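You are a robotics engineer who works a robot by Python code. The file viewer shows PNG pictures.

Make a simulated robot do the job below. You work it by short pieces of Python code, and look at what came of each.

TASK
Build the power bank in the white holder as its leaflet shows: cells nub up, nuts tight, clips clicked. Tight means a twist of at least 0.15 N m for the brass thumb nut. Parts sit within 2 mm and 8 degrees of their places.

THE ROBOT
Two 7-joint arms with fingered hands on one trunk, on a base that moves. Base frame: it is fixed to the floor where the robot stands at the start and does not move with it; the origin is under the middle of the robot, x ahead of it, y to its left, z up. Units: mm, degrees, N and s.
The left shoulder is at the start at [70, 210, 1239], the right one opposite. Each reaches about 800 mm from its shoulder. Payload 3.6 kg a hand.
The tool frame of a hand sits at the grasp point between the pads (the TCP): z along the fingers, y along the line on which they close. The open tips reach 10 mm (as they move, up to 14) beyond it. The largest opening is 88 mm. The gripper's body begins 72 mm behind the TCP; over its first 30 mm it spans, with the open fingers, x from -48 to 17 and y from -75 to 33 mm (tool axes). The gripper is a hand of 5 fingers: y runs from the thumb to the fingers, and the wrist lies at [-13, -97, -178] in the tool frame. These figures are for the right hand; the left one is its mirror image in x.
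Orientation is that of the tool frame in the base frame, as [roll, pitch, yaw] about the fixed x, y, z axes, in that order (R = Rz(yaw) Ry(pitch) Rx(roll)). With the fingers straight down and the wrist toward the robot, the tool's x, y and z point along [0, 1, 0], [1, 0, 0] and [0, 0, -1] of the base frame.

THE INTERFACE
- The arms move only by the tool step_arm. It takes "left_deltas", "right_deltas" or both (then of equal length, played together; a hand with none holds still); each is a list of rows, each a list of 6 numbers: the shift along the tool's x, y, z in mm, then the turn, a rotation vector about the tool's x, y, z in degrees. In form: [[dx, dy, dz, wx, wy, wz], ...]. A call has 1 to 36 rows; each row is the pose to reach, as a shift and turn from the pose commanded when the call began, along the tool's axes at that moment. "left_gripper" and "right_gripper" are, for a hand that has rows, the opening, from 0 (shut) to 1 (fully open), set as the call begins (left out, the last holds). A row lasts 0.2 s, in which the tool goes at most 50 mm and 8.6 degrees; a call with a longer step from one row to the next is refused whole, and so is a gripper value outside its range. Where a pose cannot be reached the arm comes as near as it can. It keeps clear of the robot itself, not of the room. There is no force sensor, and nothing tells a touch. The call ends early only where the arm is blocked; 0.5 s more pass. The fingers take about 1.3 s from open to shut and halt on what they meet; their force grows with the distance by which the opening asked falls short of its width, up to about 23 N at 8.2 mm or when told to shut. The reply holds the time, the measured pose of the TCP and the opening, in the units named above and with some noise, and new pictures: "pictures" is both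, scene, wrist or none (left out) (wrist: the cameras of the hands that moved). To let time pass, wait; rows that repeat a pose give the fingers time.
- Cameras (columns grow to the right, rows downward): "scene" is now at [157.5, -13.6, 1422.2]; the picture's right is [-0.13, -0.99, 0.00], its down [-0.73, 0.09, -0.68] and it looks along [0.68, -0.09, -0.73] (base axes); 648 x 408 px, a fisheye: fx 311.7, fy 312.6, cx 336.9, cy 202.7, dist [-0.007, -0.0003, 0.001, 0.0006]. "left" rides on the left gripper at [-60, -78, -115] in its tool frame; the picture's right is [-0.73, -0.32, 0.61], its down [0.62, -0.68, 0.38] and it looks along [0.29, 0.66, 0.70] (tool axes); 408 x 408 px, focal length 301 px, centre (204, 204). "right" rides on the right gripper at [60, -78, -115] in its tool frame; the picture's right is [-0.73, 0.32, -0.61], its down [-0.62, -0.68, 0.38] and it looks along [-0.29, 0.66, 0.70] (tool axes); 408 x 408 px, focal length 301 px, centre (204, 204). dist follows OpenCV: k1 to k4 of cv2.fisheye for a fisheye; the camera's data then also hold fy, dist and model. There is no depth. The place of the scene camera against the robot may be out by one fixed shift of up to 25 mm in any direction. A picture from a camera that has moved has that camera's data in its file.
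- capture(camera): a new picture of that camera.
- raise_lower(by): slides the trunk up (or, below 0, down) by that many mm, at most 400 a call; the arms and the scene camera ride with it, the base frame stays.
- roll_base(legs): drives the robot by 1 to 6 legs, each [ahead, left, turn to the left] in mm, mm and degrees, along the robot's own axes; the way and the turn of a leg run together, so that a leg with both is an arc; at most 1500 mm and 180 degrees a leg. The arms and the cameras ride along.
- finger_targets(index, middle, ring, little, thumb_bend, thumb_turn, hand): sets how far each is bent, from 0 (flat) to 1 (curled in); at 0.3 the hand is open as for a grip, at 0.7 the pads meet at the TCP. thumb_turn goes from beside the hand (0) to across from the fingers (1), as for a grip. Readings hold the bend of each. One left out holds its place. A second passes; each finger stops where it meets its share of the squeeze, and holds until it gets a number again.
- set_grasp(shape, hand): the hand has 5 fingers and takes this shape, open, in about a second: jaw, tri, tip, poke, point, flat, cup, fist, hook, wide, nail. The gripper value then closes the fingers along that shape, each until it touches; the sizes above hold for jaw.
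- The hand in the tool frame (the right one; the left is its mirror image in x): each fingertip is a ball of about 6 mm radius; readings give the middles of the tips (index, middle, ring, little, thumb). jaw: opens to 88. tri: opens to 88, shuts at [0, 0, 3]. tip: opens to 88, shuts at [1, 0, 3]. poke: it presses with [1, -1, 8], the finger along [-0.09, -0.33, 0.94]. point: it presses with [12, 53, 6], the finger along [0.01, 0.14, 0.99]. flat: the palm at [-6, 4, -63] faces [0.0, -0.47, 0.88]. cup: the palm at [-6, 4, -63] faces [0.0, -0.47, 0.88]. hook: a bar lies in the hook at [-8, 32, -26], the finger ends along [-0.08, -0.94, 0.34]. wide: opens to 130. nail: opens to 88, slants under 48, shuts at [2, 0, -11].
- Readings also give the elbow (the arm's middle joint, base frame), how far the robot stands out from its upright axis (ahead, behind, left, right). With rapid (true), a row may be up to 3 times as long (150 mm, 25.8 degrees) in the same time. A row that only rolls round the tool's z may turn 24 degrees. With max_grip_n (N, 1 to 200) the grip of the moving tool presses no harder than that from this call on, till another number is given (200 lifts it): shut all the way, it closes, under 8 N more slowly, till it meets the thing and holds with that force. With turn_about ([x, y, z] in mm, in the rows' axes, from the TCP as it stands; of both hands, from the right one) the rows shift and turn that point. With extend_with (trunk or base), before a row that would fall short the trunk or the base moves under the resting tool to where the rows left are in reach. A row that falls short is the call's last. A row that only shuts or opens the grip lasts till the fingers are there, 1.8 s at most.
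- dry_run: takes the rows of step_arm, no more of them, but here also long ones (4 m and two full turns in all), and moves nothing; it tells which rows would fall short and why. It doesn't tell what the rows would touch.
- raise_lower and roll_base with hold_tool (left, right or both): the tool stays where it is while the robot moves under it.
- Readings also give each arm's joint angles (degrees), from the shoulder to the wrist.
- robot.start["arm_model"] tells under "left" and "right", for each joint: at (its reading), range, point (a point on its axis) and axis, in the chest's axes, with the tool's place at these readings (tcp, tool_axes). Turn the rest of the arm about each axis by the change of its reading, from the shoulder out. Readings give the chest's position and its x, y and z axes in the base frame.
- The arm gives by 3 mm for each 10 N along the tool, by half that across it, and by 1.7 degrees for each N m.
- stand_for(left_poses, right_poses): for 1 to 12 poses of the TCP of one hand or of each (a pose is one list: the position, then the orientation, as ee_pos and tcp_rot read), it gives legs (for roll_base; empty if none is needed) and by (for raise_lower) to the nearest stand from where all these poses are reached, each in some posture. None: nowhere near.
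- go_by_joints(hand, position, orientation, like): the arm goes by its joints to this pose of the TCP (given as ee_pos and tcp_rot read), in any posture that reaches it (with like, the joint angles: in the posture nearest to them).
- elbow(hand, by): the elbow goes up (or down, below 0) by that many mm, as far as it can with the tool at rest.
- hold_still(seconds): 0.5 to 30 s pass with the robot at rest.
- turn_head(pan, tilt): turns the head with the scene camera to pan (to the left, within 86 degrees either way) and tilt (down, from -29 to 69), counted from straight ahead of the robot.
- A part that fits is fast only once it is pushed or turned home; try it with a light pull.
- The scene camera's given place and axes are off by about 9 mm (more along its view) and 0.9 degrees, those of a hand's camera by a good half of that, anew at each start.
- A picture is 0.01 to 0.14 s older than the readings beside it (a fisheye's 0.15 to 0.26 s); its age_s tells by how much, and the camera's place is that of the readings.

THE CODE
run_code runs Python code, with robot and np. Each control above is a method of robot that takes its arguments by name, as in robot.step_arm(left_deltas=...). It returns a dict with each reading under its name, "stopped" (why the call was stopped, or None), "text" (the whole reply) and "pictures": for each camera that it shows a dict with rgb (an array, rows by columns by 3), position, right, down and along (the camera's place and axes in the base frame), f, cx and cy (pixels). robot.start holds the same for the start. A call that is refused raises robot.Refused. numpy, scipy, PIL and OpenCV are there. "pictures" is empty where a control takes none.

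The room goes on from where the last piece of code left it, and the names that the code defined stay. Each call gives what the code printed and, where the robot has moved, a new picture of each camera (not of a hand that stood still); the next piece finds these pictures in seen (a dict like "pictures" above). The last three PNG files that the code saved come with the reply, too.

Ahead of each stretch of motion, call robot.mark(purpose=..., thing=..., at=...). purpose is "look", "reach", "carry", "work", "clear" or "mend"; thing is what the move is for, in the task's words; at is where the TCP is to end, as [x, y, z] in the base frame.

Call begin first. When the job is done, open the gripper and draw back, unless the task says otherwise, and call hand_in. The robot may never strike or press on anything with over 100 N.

Request:
begin()

```text
The code runs in /workdir/runs/start0.
time: 0.0
left_ee_pos: [459.6, 122.6, 1199.4]
left_tcp_rot: [-179.8, 0.0, 90.0]
left_opening: 87.8
left_shape: jaw
left_bend: [0.3, 0.3, 0.3, 0.3, 0.3, 0.97]
left_fingertips: [[-3.9, 49.3, 2.4], [8.3, 50.2, 3.0], [23.3, 49.5, 0.9], [35.5, 47.8, -16.4], [0.3, -50.0, 1.0]]
left_joint angles: [128.7, 45.5, -104.5, 124.7, 83.3, -78.4, 79.7]
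left_elbow: [258.2, 407.2, 1380.6]
right_ee_pos: [418.2, -221.1, 1208.0]
right_tcp_rot: [-180.0, -0.1, 90.0]
right_opening: 87.6
right_shape: jaw
right_bend: [0.3, 0.3, 0.3, 0.3, 0.3, 0.97]
right_fingertips: [[4.6, 48.8, 2.4], [-8.6, 49.8, 3.6], [-22.4, 50.2, -0.5], [-35.9, 48.6, -16.2], [0.2, -50.7, 0.3]]
right_joint angles: [-1.0, 137.5, 19.0, 133.4, -78.6, 45.8, -117.3]
right_elbow: [103.0, -410.9, 1470.5]
trunk travel left (down, up): [-775.0, 165.0]
robot x, y, heading: [0.1, -2.7, -0.0]
stands out: [522.0, 267.0, 477.0, 486.0]
chest position: [2.4, 0.9, 1238.7]
chest axes: [[1.0, 0.0, -0.002], [0.0, 1.0, 0.0002], [0.002, -0.0002, 1.0]]
head pan, tilt: [-7.3, 47.0]
at 0 s; pictures: scene, right, left
```

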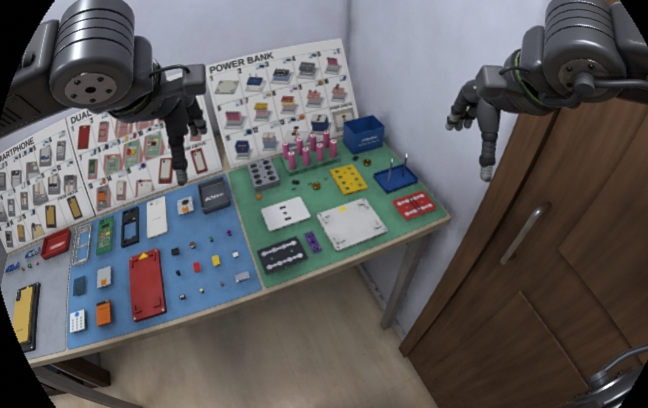

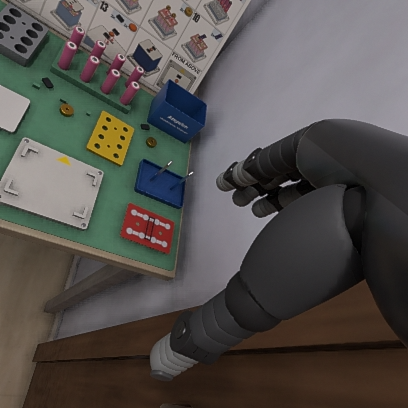

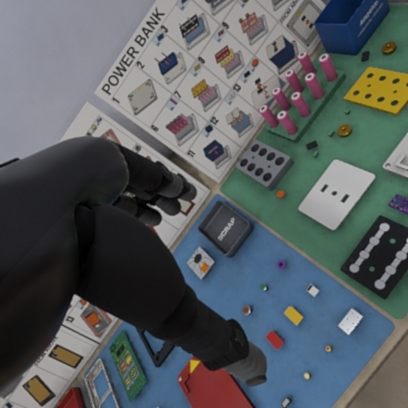

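```python
import numpy as np, cv2, os
from PIL import Image
print(os.getcwd())
s=robot.start
print(s.keys())
for k,v in s['pictures'].items():
    print(k,{kk:(vv if kk!='rgb' else vv.shape) for kk,vv in v.items()})
print(s['arm_model'])
def crop(pic,box,scale,name):
    rgb=pic['rgb'] if isinstance(pic,dict) else pic
    x0,y0,x1,y1=box
    c=rgb[y0:y1,x0:x1]
    c=cv2.resize(c,None,fx=scale,fy=scale,interpolation=cv2.INTER_CUBIC)
    Image.fromarray(c).save(name)
crop(s['pictures']['scene'],(200,30,370,180),6,'a.png')
crop(s['pictures']['scene'],(230,110,460,300),5,'b.png')
crop(s['pictures']['left'],(90,0,340,190),5,'c.png')
```

```text
/workdir/runs/start0
dict_keys(['stopped', 'text', 'time', 'left_ee_pos', 'left_tcp_rot', 'left_opening', 'left_shape', 'left_bend', 'left_fingertips', 'left_joint angles', 'left_elbow', 'right_ee_pos', 'right_tcp_rot', 'right_opening', 'right_shape', 'right_bend', 'right_fingertips', 'right_joint angles', 'right_elbow', 'trunk travel left (down, up)', 'robot x, y, heading', 'stands out', 'chest position', 'chest axes', 'head pan, tilt', 'pictures', 'arm_model'])
scene {'position': array([ 157.5,  -13.6, 1422.2]), 'right': array([-1.264e-01, -9.920e-01,  1.000e-04]), 'down': array([-0.7263,  0.0925, -0.6811]), 'along': array([ 0.6756, -0.0861, -0.7322]), 'f': 311.7, 'cx': 336.9, 'cy': 202.7, 'fy': 312.6, 'dist': array([-0.007 , -0.0003,  0.001 ,  0.0006]), 'model': 'fisheye', 'age_s': 0.217, 'rgb': (408, 648, 3)}
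right {'position': array([ 341.7, -162.6, 1324. ]), 'right': array([ 0.3228, -0.7268,  0.6063]), 'down': array([-0.6824, -0.6226, -0.3831]), 'along': array([ 0.6559, -0.2901, -0.6969]), 'f': 301.2, 'cx': 204.0, 'cy': 204.0, 'age_s': 0.027, 'rgb': (408, 408, 3)}
left {'position': array([ 379.7,   61.2, 1314.4]), 'right': array([-0.3239, -0.7254, -0.6073]), 'down': array([-0.6817,  0.6241, -0.3818]), 'along': array([ 0.656 ,  0.2903, -0.6966]), 'f': 301.2, 'cx': 204.0, 'cy': 204.0, 'age_s': 0.045, 'rgb': (408, 408, 3)}
{'left': {'at': [128.7, 45.49, -104.51, 124.67, 83.27, -78.39, 79.73], 'range': [[-66.0, 170.0], [-23.0, 147.0], [-147.0, 147.0], [2.0, 144.0], [-164.0, 164.0], [-81.0, 81.0], [-172.0, 172.0]], 'point': [[67.5, 142.6, 0.3], [67.5, 210.5, 0.2], [117.8, 276.2, 40.7], [255.3, 409.6, 141.9], [304.2, 325.6, 151.3], [355.9, 134.7, 140.5], [389.1, 134.7, 96.7]], 'axis': [[0.0, -1.0, 0.0002], [-0.6268, 0.0002, 0.7792], [-0.5462, -0.7132, -0.4393], [0.4676, 0.1755, -0.8664], [-0.2609, 0.9638, 0.0544], [-0.784, -0.1786, -0.5946], [-0.6043, 0.0002, 0.7968]], 'slides': [False, False, False, False, False, False, False], 'tcp': [453.3, 122.1, -37.0], 'tool_axes': [[-0.0002, 1.0, -0.0004], [1.0, 0.0002, 0.0031], [0.0031, -0.0004, -1.0]]}, 'right': {'at': [-0.98, 137.55, 18.97, 133.36, -78.58, 45.76, -117.26], 'range': [[-66.0, 170.0], [-23.0, 147.0], [-147.0, 147.0], [2.0, 144.0], [-164.0, 164.0], [-81.0, 81.0], [-172.0, 172.0]], 'point': [[67.5, -142.1, 0.3], [67.5, -210.0, 0.3], [68.5, -272.2, 68.2], [98.5, -410.1, 232.7], [181.3, -360.1, 219.1], [316.4, -233.9, 148.3], [349.6, -233.8, 104.4]], 'axis': [[0.0, -1.0, 0.0002], [-0.9999, 0.0, 0.0151], [0.0111, -0.6748, 0.7379], [-0.3154, 0.6979, 0.643], [0.6823, 0.6377, -0.3575], [-0.7089, 0.4577, -0.5366], [0.6039, 0.001, -0.797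]], 'slides': [False, False, False, False, False, False, False], 'tcp': [413.8, -221.1, -29.3], 'tool_axes': [[-0.0009, 1.0, 0.0005], [1.0, 0.0009, 0.0027], [0.0027, 0.0005, -1.0]]}}
at 0 s; pictures: a.png, b.png, c.png
```

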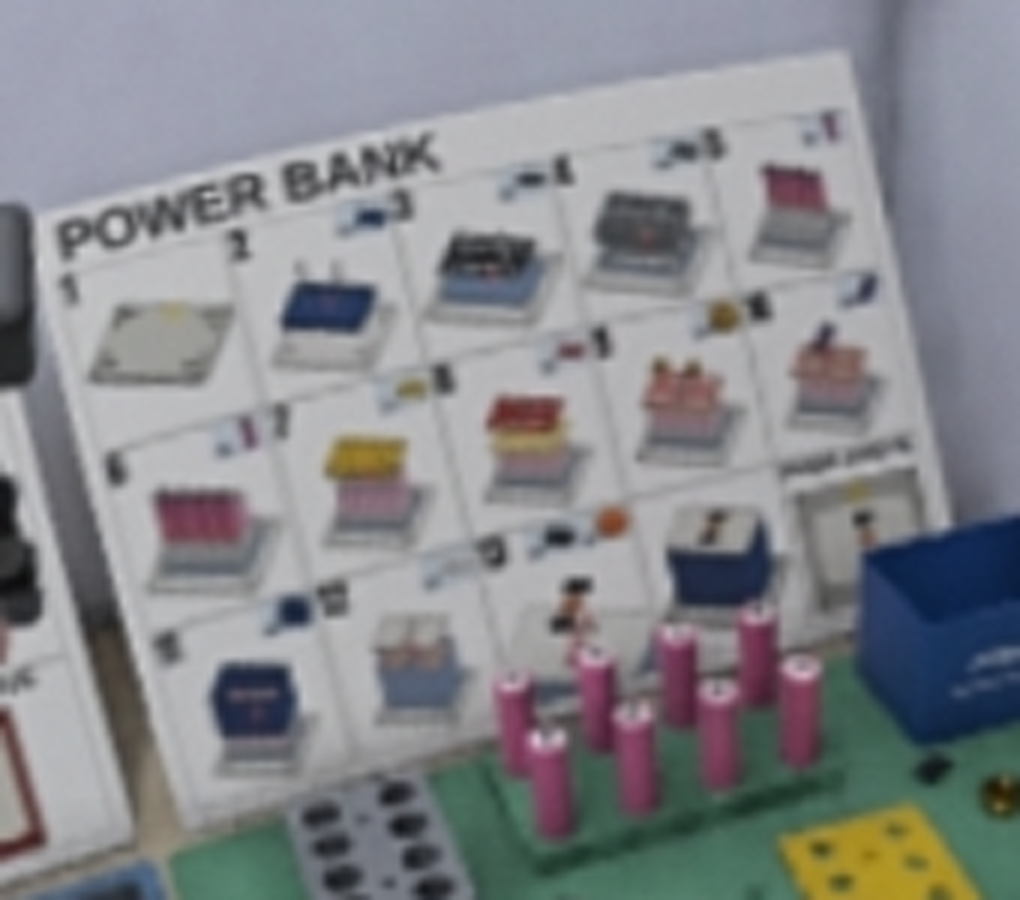

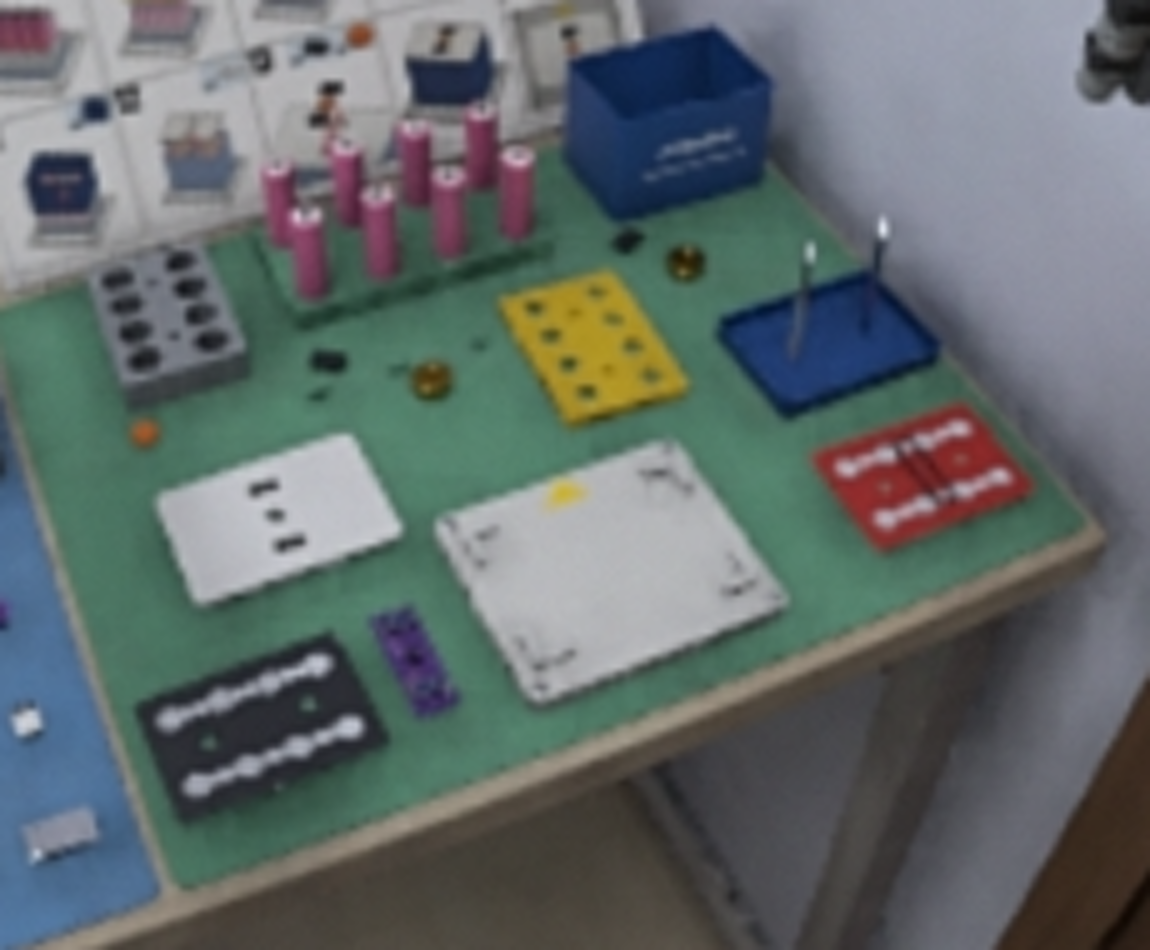

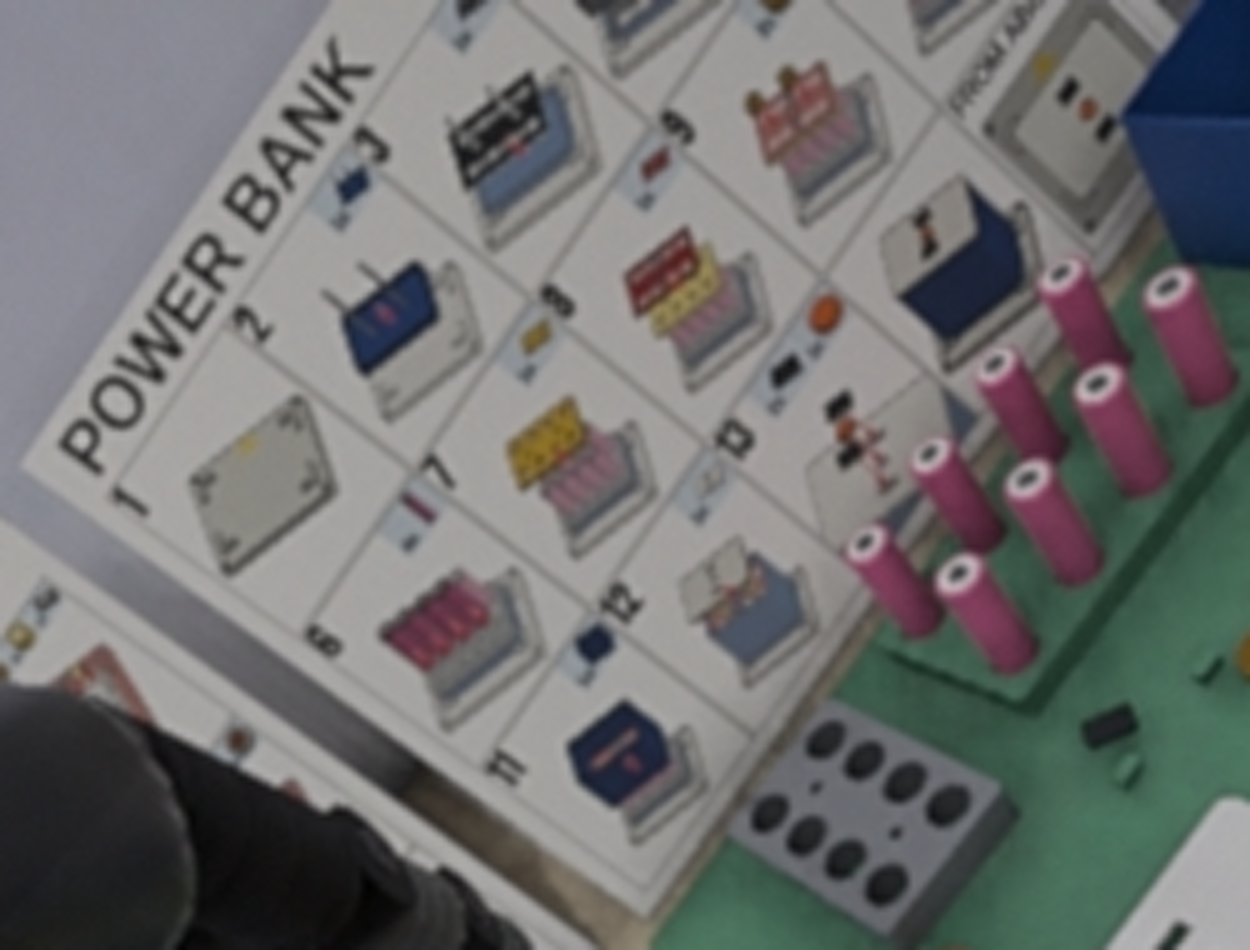

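```python
lib = r'''
import numpy as np, cv2, pickle
from PIL import Image
from scipy.spatial.transform import Rotation as Rot
from scipy.optimize import least_squares
def camR(p):
    R=np.stack([p['right'],p['down'],p['along']],1).astype(float)
    U,S,Vt=np.linalg.svd(R); return U@Vt
def ray(p,uv):
    uv=np.atleast_2d(np.array(uv,float))
    fy=p.get('fy',p['f'])
    x=(uv[:,0]-p['cx'])/p['f']; y=(uv[:,1]-p['cy'])/fy
    if p.get('model')=='fisheye':
        td=np.hypot(x,y); k=p['dist']; t=td.copy()
        for i in range(10):
            t=td/(1+k[0]*t**2+k[1]*t**4+k[2]*t**6+k[3]*t**8)
        s=np.sin(t)/np.maximum(td,1e-9)
        d=np.stack([x*s,y*s,np.cos(t)],1)
    else:
        d=np.stack([x,y,np.ones_like(x)],1); d/=np.linalg.norm(d,axis=1)[:,None]
    return d@camR(p).T
def proj(p,P):
    P=np.atleast_2d(np.array(P,float))
    c=(P-p['position'])@camR(p)
    fy=p.get('fy',p['f'])
    if p.get('model')=='fisheye':
        r=np.hypot(c[:,0],c[:,1]); t=np.arctan2(r,c[:,2]); k=p['dist']
        td=t*(1+k[0]*t**2+k[1]*t**4+k[2]*t**6+k[3]*t**8)
        s=td/np.maximum(r,1e-9)
        return np.stack([p['cx']+p['f']*c[:,0]*s,p['cy']+fy*c[:,1]*s],1)
    z=np.where(c[:,2]>1,c[:,2],1e-3)
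    return np.stack([p['cx']+p['f']*c[:,0]/z,p['cy']+fy*c[:,1]/z],1)
def onz(p,uv,z):
    d=ray(p,uv); t=(z-p['position'][2])/d[:,2]
    return p['position']+d*t[:,None]
def tri(obs):
    A=np.zeros((3,3));b=np.zeros(3)
    for p,uv in obs:
        d=ray(p,uv)[0]; M=np.eye(3)-np.outer(d,d); A+=M; b+=M@p['position']
    X=np.linalg.solve(A,b)
    return X,[np.round(proj(p,X)[0]-np.array(uv),1) for p,uv in obs]
def crop(pic,box,scale,name,grid=0):
    rgb=pic['rgb'] if isinstance(pic,dict) else pic
    x0,y0,x1,y1=box
    c=np.clip(rgb[y0:y1,x0:x1],0,255).astype(np.uint8)
    c=cv2.resize(c,None,fx=scale,fy=scale,interpolation=cv2.INTER_CUBIC)
    if grid:
        for x in range((x0//grid+1)*grid,x1,grid):
            X=int((x-x0+0.5)*scale); cv2.line(c,(X,0),(X,8),(255,255,0),1); cv2.putText(c,str(x),(X-12,20),0,0.4,(255,255,0),1)
        for y in range((y0//grid+1)*grid,y1,grid):
            Y=int((y-y0+0.5)*scale); cv2.line(c,(0,Y),(8,Y),(255,255,0),1); cv2.putText(c,str(y),(10,Y+4),0,0.4,(255,255,0),1)
    if name: Image.fromarray(c).save(name)
    return c
'''
open('lib.py','w').write(lib); exec(lib)
def avgcap(cam,n=6):
    ps=[robot.capture(camera=cam)['pictures'][cam] for i in range(n)]
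    p=dict(ps[-1]); p['rgb']=np.mean([q['rgb'].astype(np.float32) for q in ps],0)
    for k in ['position','right','down','along']: p[k]=np.mean([q[k] for q in ps],0)
    return p,ps
r=robot.capture(camera='scene'); print(r.keys(), r['text'][:600])
S0,ps=avgcap('scene'); print([ (q['position'],q['along']) for q in ps]); print(np.std([q['rgb'].astype(float) for q in ps],0).mean())
R0,ps=avgcap('right'); print([ (q['position'],q['along']) for q in ps]); print(np.std([q['rgb'].astype(float) for q in ps],0).mean())
L0,ps=avgcap('left');print(np.std([q['rgb'].astype(float) for q in ps],0).mean())
crop(R0,(0,0,240,290),4,'a.png',20)
crop(L0,(200,0,408,320),4,'b.png',20)
crop(S0,(220,110,460,300),5,'c.png',20)
```

```text
dict_keys(['stopped', 'text', 'taken', 'pictures']) taken
[(array([ 157.5,  -13.6, 1422.2]), array([ 0.6756, -0.0861, -0.7322])), (array([ 157.5,  -13.6, 1422.2]), array([ 0.6756, -0.0861, -0.7322])), (array([ 157.5,  -13.6, 1422.2]), array([ 0.6756, -0.0861, -0.7322])), (array([ 157.5,  -13.6, 1422.2]), array([ 0.6756, -0.0861, -0.7322])), (array([ 157.5,  -13.6, 1422.2]), array([ 0.6756, -0.0861, -0.7322])), (array([ 157.5,  -13.6, 1422.2]), array([ 0.6756, -0.0861, -0.7322]))]
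0.6946464311175549
[(array([ 341.7, -162.6, 1324. ]), array([ 0.6559, -0.2901, -0.6969])), (array([ 341.7, -162.6, 1324. ]), array([ 0.6559, -0.2901, -0.6969])), (array([ 341.7, -162.6, 1324. ]), array([ 0.6559, -0.2901, -0.6969])), (array([ 341.7, -162.6, 1324. ]), array([ 0.6559, -0.2901, -0.6969])), (array([ 341.7, -162.6, 1324. ]), array([ 0.6559, -0.2901, -0.6969])), (array([ 341.7, -162.6, 1324. ]), array([ 0.6559, -0.2901, -0.6969]))]
4.443340657077186
4.556238236731298
at 0 s; pictures: a.png, b.png, c.png
```

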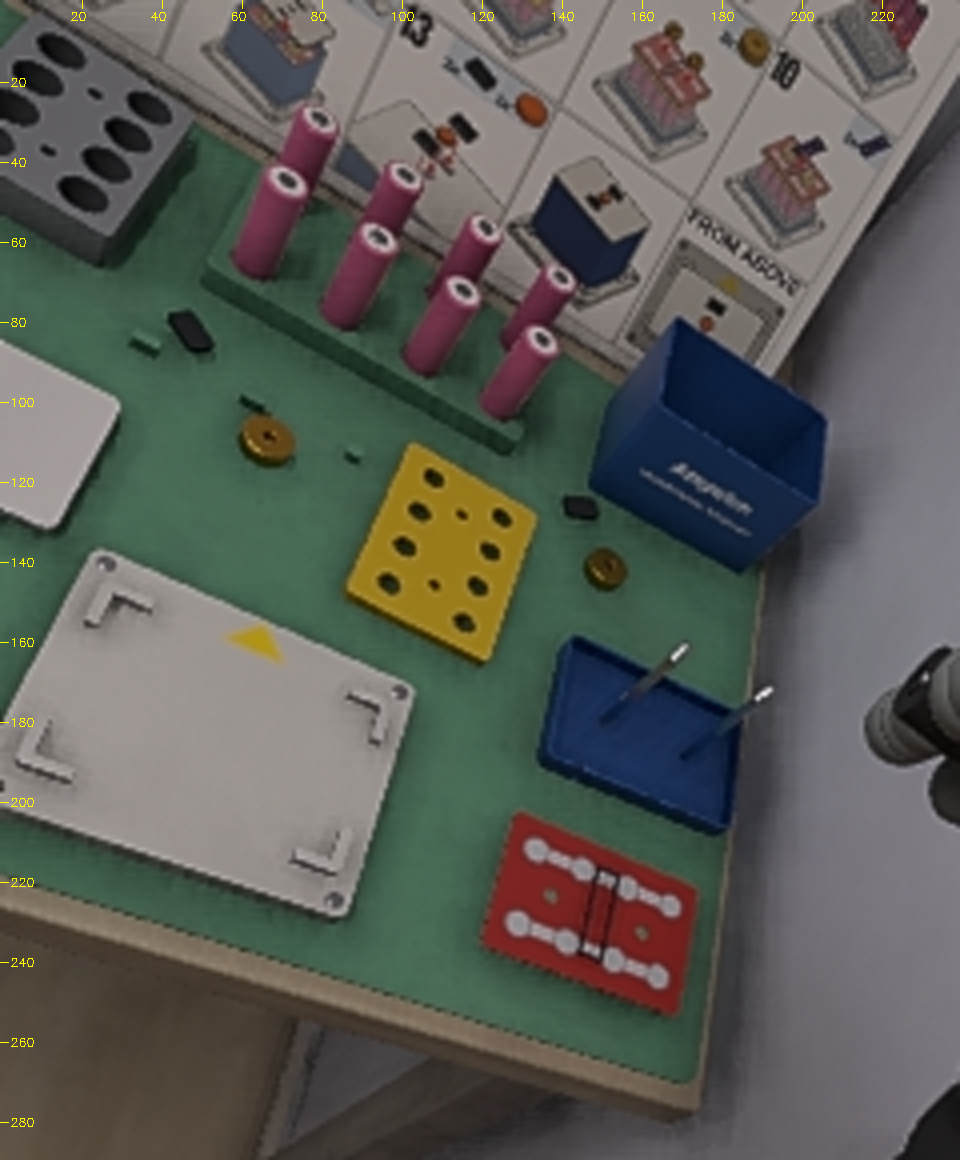

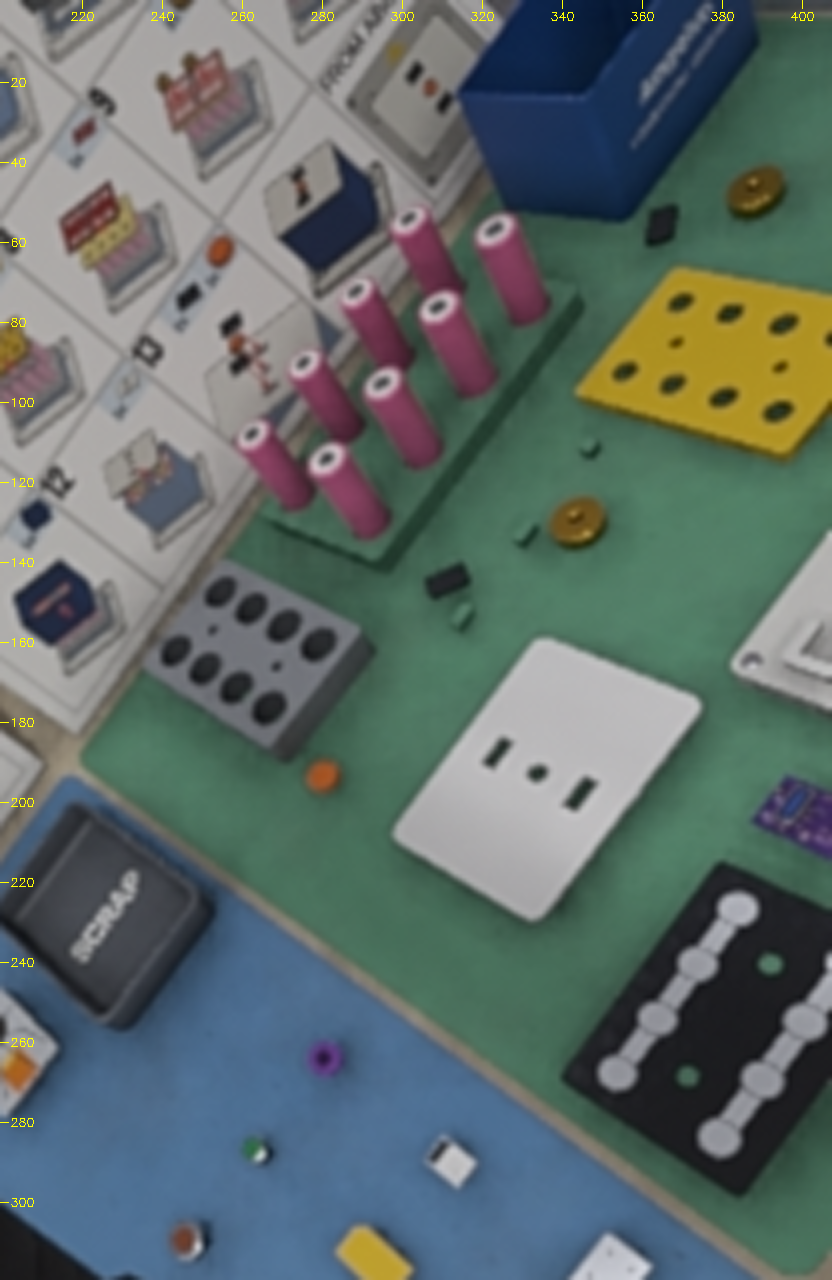

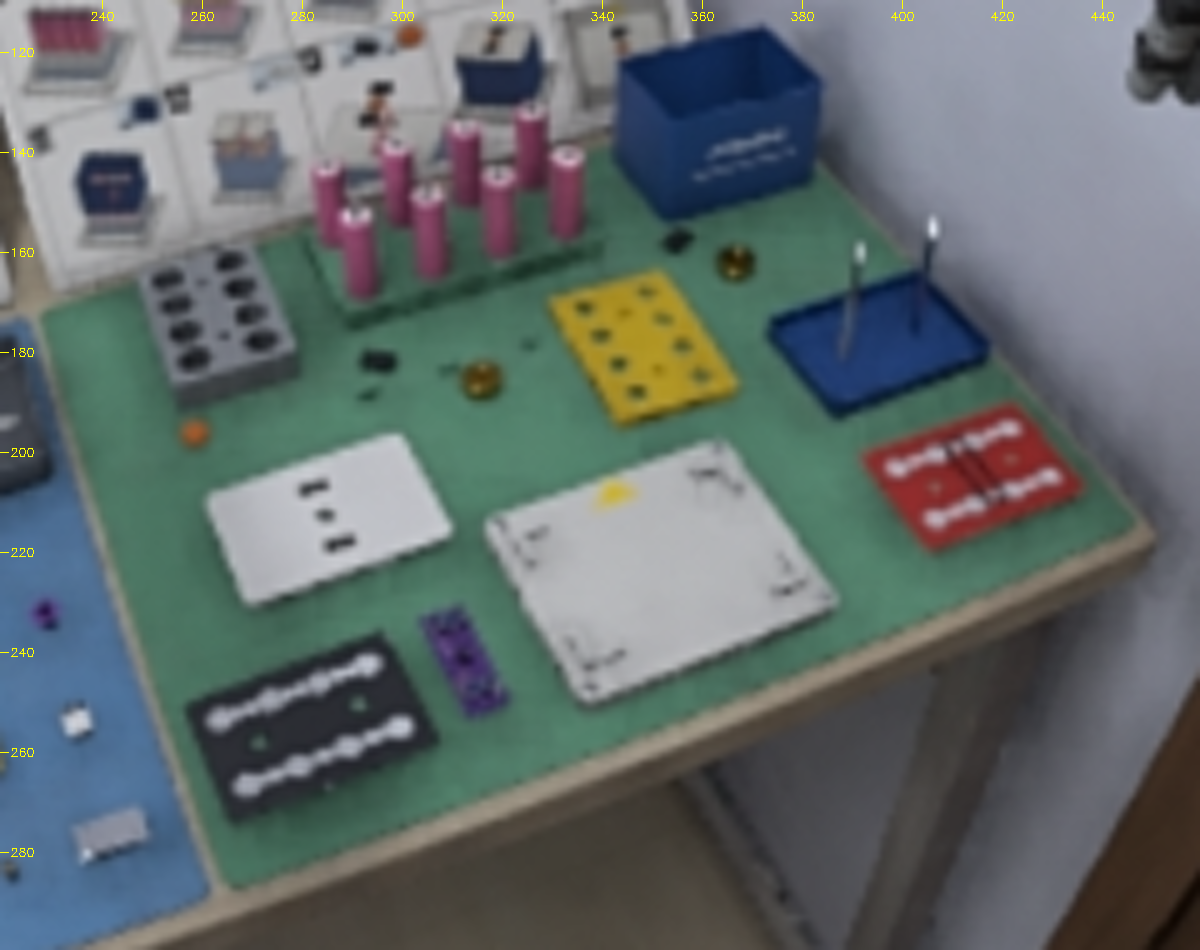

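```python
def cR(X,Y): return (X/4-.5,Y/4-.5)
def cL(X,Y): return (X/4-.5+200,Y/4-.5)
def cS(X,Y): return (X/5-.5+220,Y/5-.5+110)
F={'nutA':((268,437),(577,516),(482,376)),'nutB':((607,566),(757,188),(736,258)),'hscrew':((106,564),(750,660),(500,520)),
'cellFL':((287,181),(327,461),(357,215)),'cellFR':((541,342),(496,230),(568,155)),'cellBL':((319,120),(254,435),(328,168)),'cellBR':((559,276),(410,221),(532,107)),
'yh1':((434,478),(625,372),(584,308)),'yh2':((388,583),(778,411),(637,392)),'yh3':((502,517),(681,302),(647,292)),'cov1':((190,331),(447,581),(378,361)),'cov2':((581,507),(662,225),(678,240))}
for k,(a,b,c) in F.items():
    X,e=tri([(R0,cR(*a)),(L0,cL(*b)),(S0,cS(*c))]); X2,e2=tri([(R0,cR(*a)),(L0,cL(*b))])
    print(k,X.round(1),e,X2.round(1),e2)
```

```text
nutA [713.2 -36.7 886.3] [array([-1.9, -1.3]), array([-2.3, -1.6]), array([1.9, 1.5])] [714.6 -38.9 881.4] [array([-1.1,  0.9]), array([-0.8, -1.2])]
nutB [ 790.3 -179.1  884.2] [array([-1.9, -0.4]), array([-2.2, -2.7]), array([1.3, 1.4])] [ 793.2 -182.   878.5] [array([-1.5,  1.3]), array([-1.3, -2.1])]
hscrew [615.1 -36.9 888. ] [array([-2.3, -2.5]), array([-2.2, -2.5]), array([2. , 2.2])] [617.4 -38.9 878.9] [array([-1.2,  0.9]), array([-0.9, -1.3])]
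cellFL [779.7  20.3 941. ] [array([-1.7, -0.6]), array([-2.4, -2.5]), array([1.2, 1.8])] [780.7  19.3 936.8] [array([-1.6,  1.5]), array([-1.2, -1.8])]
cellFR [818.  -91.  939.4] [array([-1.5, -0.6]), array([-2.4, -2.6]), array([1.2, 1.7])] [819.6 -92.8 934.9] [array([-1.4,  1.3]), array([-1.1, -1.8])]
cellBL [822.7  34.8 941.6] [array([-1.6, -0.4]), array([-2.4, -2. ]), array([1.2, 1.5])] [822.7  33.5 939. ] [array([-1.4,  1.4]), array([-1.1, -1.6])]
cellBR [859.4 -75.4 942.6] [array([-1.4, -0.3]), array([-2.4, -3.2]), array([0.9, 1.9])] [861.2 -76.7 937.9] [array([-1.6,  1.6]), array([-1.3, -2.1])]
yh1 [760.4 -93.1 883. ] [array([-2. , -0.8]), array([-2.4, -2.4]), array([1.6, 1.5])] [762.6 -95.5 877.3] [array([-1.4,  1.3]), array([-1.2, -1.8])]
yh2 [ 694.9 -111.2  883.4] [array([-2. , -1.2]), array([-2.3, -2.3]), array([1.7, 1.6])] [ 697.3 -114.   876.7] [array([-1.3,  1.1]), array([-1.1, -1.6])]
yh3 [ 769.3 -127.1  883.5] [array([-1.8, -0.5]), array([-2.2, -2.4]), array([1.4, 1.3])] [ 771.5 -129.4  878.3] [array([-1.4,  1.3]), array([-1.2, -1.8])]
cov1 [732.4  15.  884.3] [array([-1.9, -1.3]), array([-2.3, -1.9]), array([1.7, 1.7])] [733.8  13.5 879.2] [array([-1.3,  1. ]), array([-0.9, -1.3])]
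cov2 [ 813.6 -151.2  880.8] [array([-1.8, -0.3]), array([-2.2, -2.5]), array([1.2, 1.3])] [ 816.1 -153.7  875.8] [array([-1.5,  1.3]), array([-1.2, -2. ])]
at 0 s; pictures: none, as the robot has not moved
```

```python
lib2=r'''
def ortho(p,c,yaw,half,res,z,name=None,grid=0):
    # image up = direction yaw, image left = +v ; c=(x,y) centre ; half=(hu,hv)
    a=np.radians(yaw); U=np.array([np.cos(a),np.sin(a),0]); V=np.array([-np.sin(a),np.cos(a),0])
    us=np.arange(half[0],-half[0],-res); vs=np.arange(half[1],-half[1],-res)
    P=np.array([c[0],c[1],z])+us[:,None,None]*U+vs[None,:,None]*V
    uv=proj(p,P.reshape(-1,3)).reshape(len(us),len(vs),2).astype(np.float32)
    im=cv2.remap(p['rgb'].astype(np.float32),uv[...,0],uv[...,1],cv2.INTER_CUBIC)
    im=np.ascontiguousarray(np.clip(im,0,255).astype(np.uint8))
    if grid:
        cu=c[0]*U[0]+c[1]*U[1]; cv=c[0]*V[0]+c[1]*V[1]
        for g in np.arange(np.ceil((cu-half[0])/grid)*grid,cu+half[0],grid):
            Y=int(round((cu+half[0]-g)/res)); cv2.line(im,(0,Y),(10,Y),(255,255,0),1); cv2.putText(im,'%d'%g,(12,Y+4),0,0.4,(255,255,0),1)
            for h in np.arange(np.ceil((cv-half[1])/grid)*grid,cv+half[1],grid):
                X=int(round((cv+half[1]-h)/res)); cv2.circle(im,(X,Y),1,(255,0,0),-1)
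        for g in np.arange(np.ceil((cv-half[1])/grid)*grid,cv+half[1],grid):
            X=int(round((cv+half[1]-g)/res)); cv2.line(im,(X,0),(X,10),(255,255,0),1); cv2.putText(im,'%d'%g,(X-12,22),0,0.4,(255,255,0),1)
    if name: Image.fromarray(im).save(name)
    return im
'''
exec(lib2); open('lib.py','a').write(lib2)
ortho(S0,(700,-60),19,(260,330),0.6,880,'a.png',50)
ortho(R0,(700,-60),19,(260,330),0.6,873,'b.png',50)
ortho(S0,(400,0),19,(900,1100),2,880,'c.png',100);
```

```text
at 0 s; pictures: a.png, b.png, c.png
```

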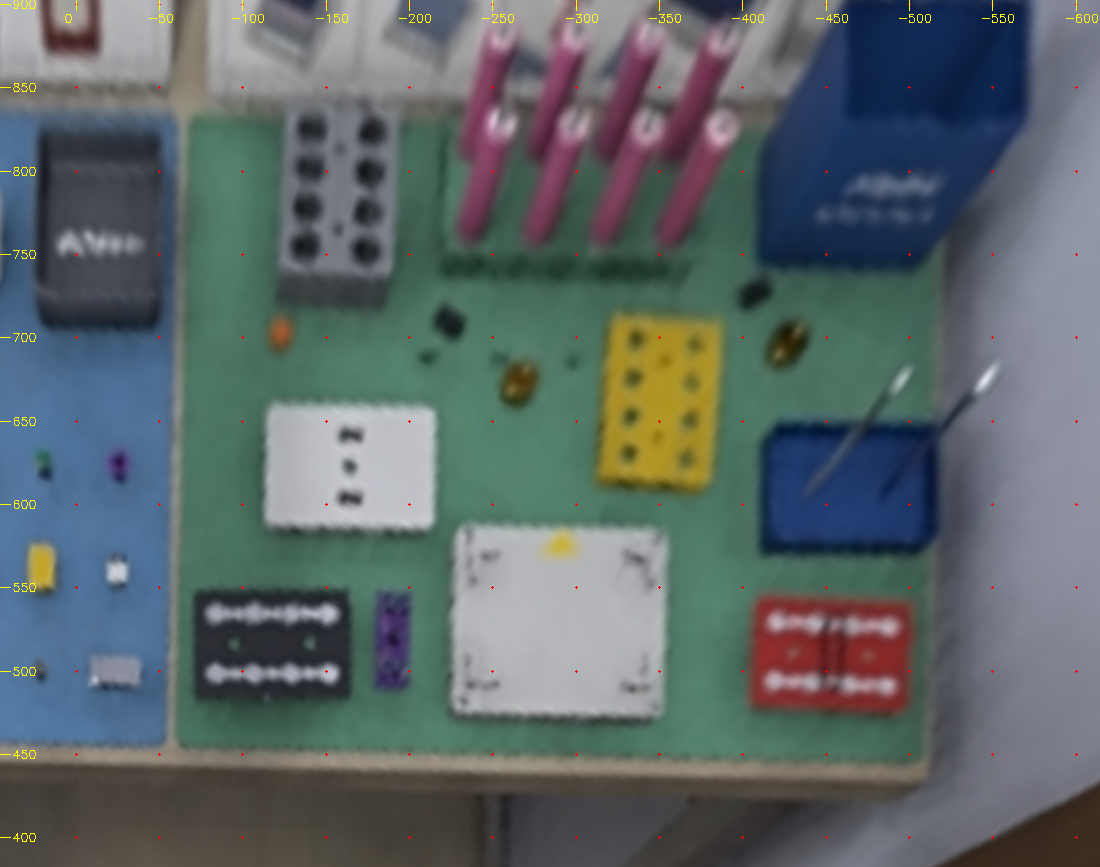

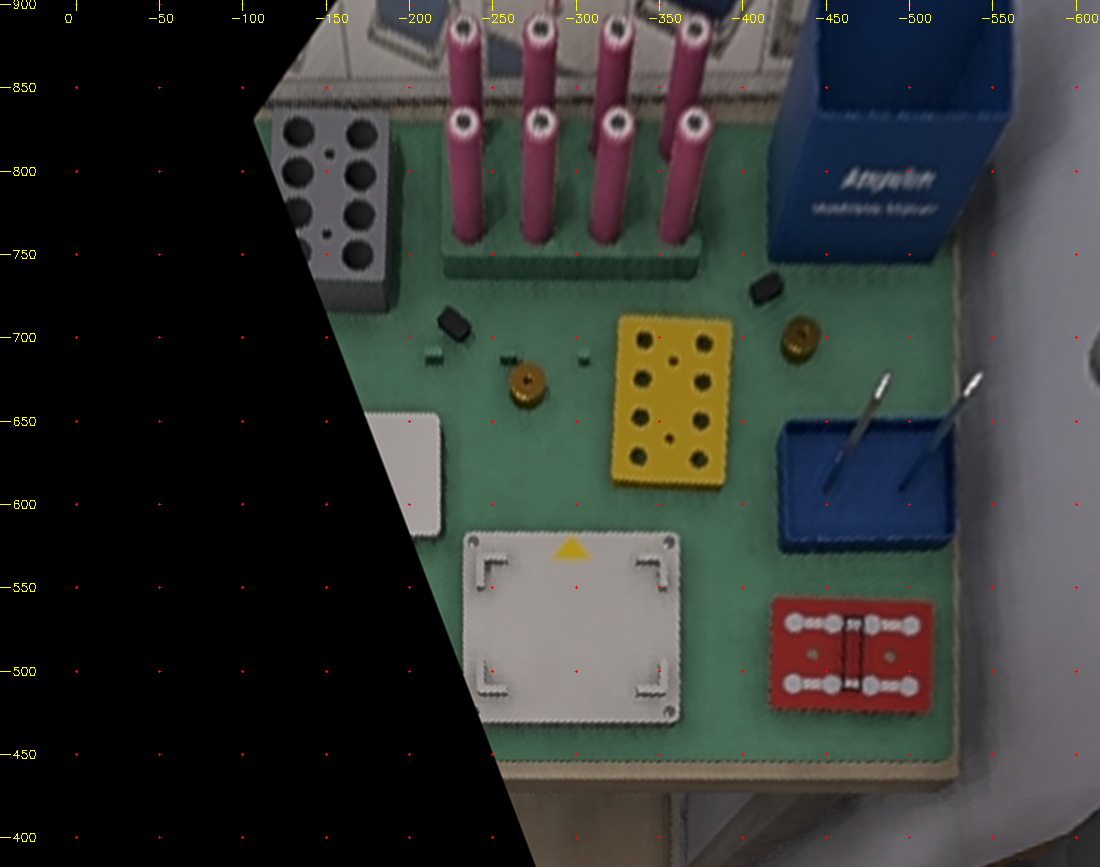

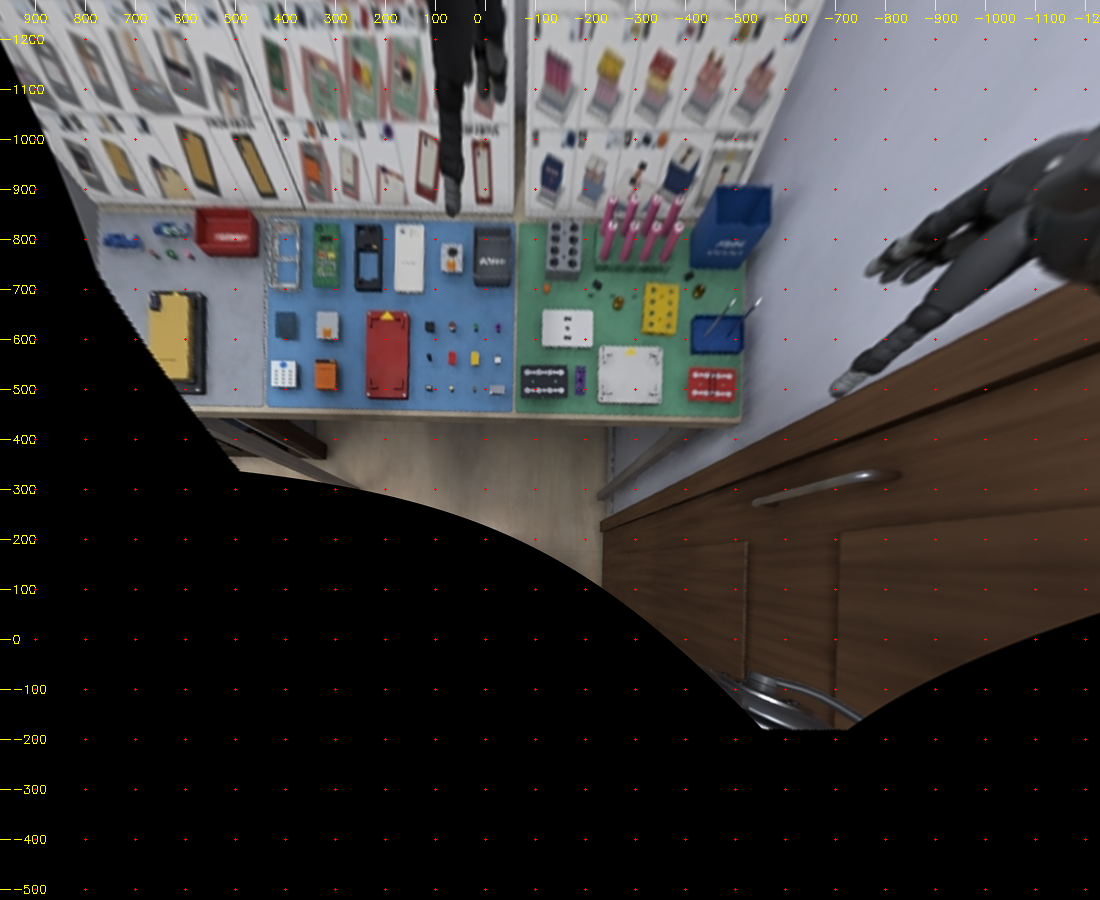

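```python
S0,_=avgcap('scene',10); R0,_=avgcap('right',30); L0,_=avgcap('left',30)
crop(L0,(80,0,340,200),4,'a.png',20)
crop(R0,(20,0,260,100),5,'b.png',20)
crop(S0,(200,30,370,180),6,'c.png',20);
```

```text
at 0 s; pictures: a.png, b.png, c.png
```

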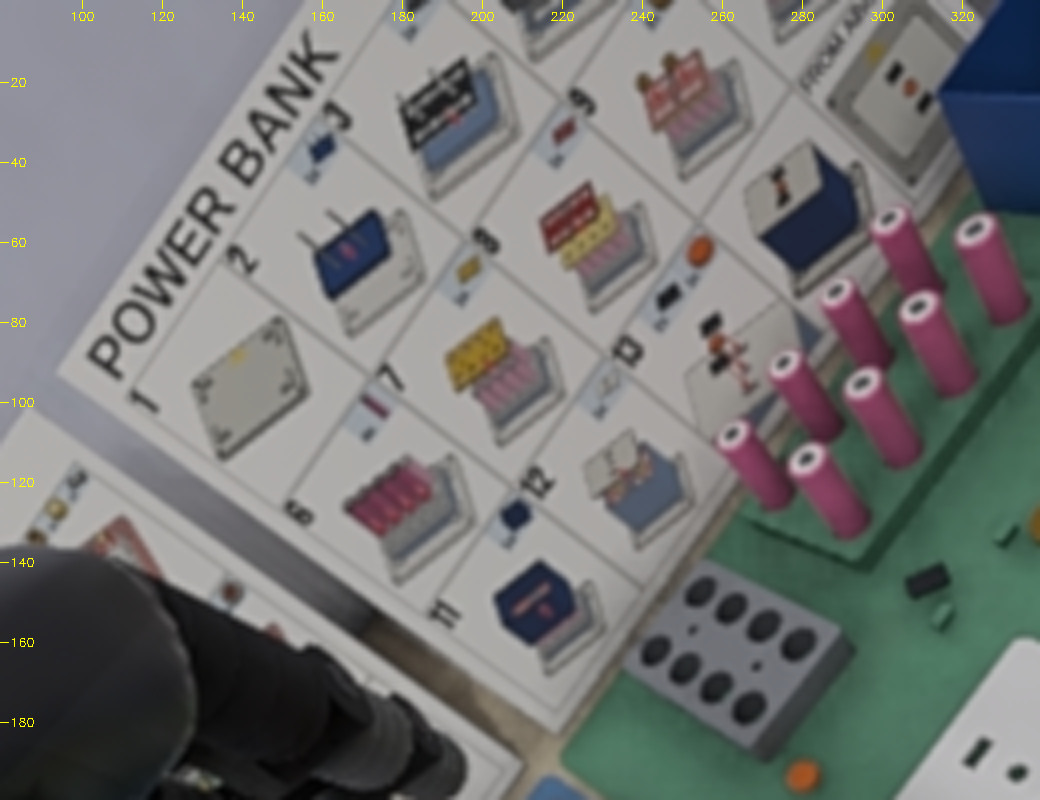

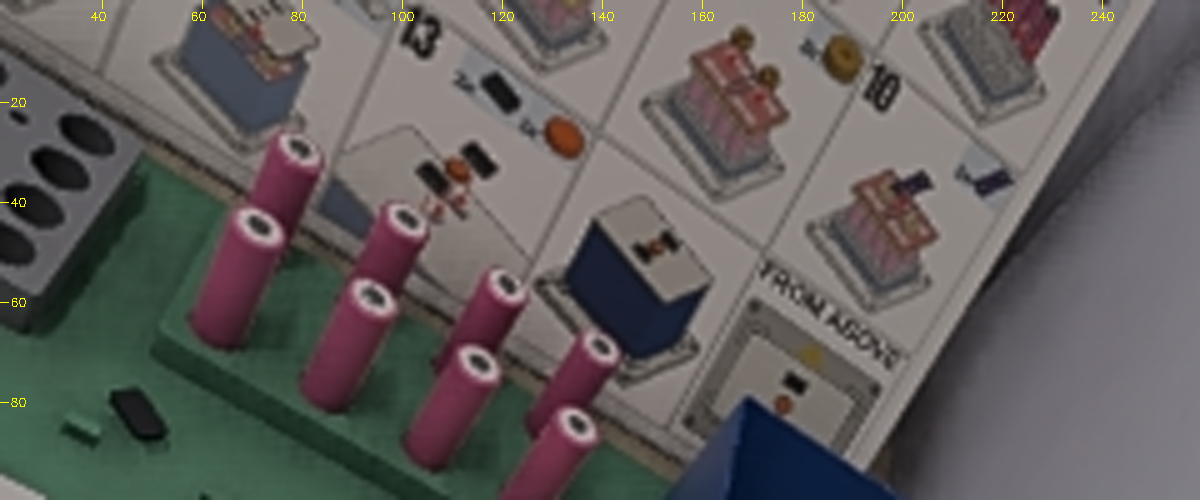

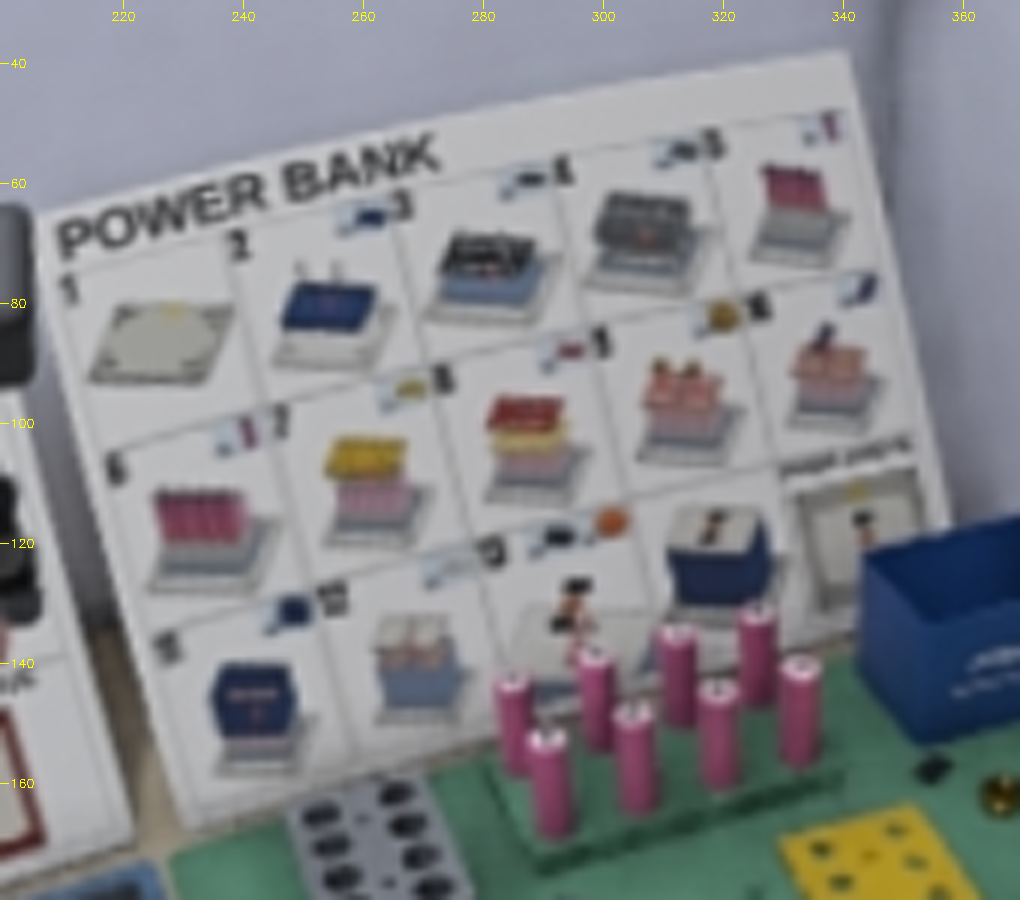

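```python
robot.mark(purpose='look',thing='floor, table leg and wall beside the power bank mat',at=[418,-221,1208])
r=robot.turn_head(pan=-7,tilt=69)
print(r['text'])
S1,_=avgcap('scene',4)
crop(S1,(0,0,648,408),2,'a.png',50)
ortho(S1,(300,0),18,(900,1000),2,0,'b.png',100);
```

```text
time: 1.2
left_ee_pos: [460.0, 122.5, 1199.8]
left_tcp_rot: [-179.8, 0.0, 90.0]
left_opening: 87.8
left_shape: jaw
left_bend: [0.3, 0.3, 0.3, 0.3, 0.3, 0.97]
left_fingertips: [[-3.9, 49.3, 2.4], [8.3, 50.2, 3.0], [23.3, 49.5, 0.9], [35.5, 47.8, -16.4], [0.3, -50.0, 1.0]]
left_joint angles: [128.7, 45.4, -104.5, 124.5, 83.4, -78.4, 79.6]
left_elbow: [258.2, 407.2, 1380.6]
right_ee_pos: [418.6, -221.2, 1208.4]
right_tcp_rot: [-180.0, -0.1, 90.0]
right_opening: 87.6
right_shape: jaw
right_bend: [0.3, 0.3, 0.3, 0.3, 0.3, 0.97]
right_fingertips: [[4.6, 48.8, 2.4], [-8.6, 49.8, 3.6], [-22.4, 50.2, -0.5], [-35.9, 48.6, -16.2], [0.2, -50.7, 0.3]]
right_joint angles: [-1.0, 137.5, 19.0, 133.2, -78.4, 45.8, -117.5]
right_elbow: [103.0, -410.9, 1470.5]
trunk travel left (down, up): [-775.0, 165.0]
robot x, y, heading: [0.1, -2.7, -0.0]
stands out: [522.0, 267.0, 477.0, 486.0]
chest position: [2.4, 0.8, 1238.7]
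chest axes: [[1.0, 0.0, -0.002], [0.0, 1.0, 0.0002], [0.002, -0.0002, 1.0]]
head pan, tilt: [-6.9, 68.7]
at 1 s; pictures: scene, a.png, b.png
```

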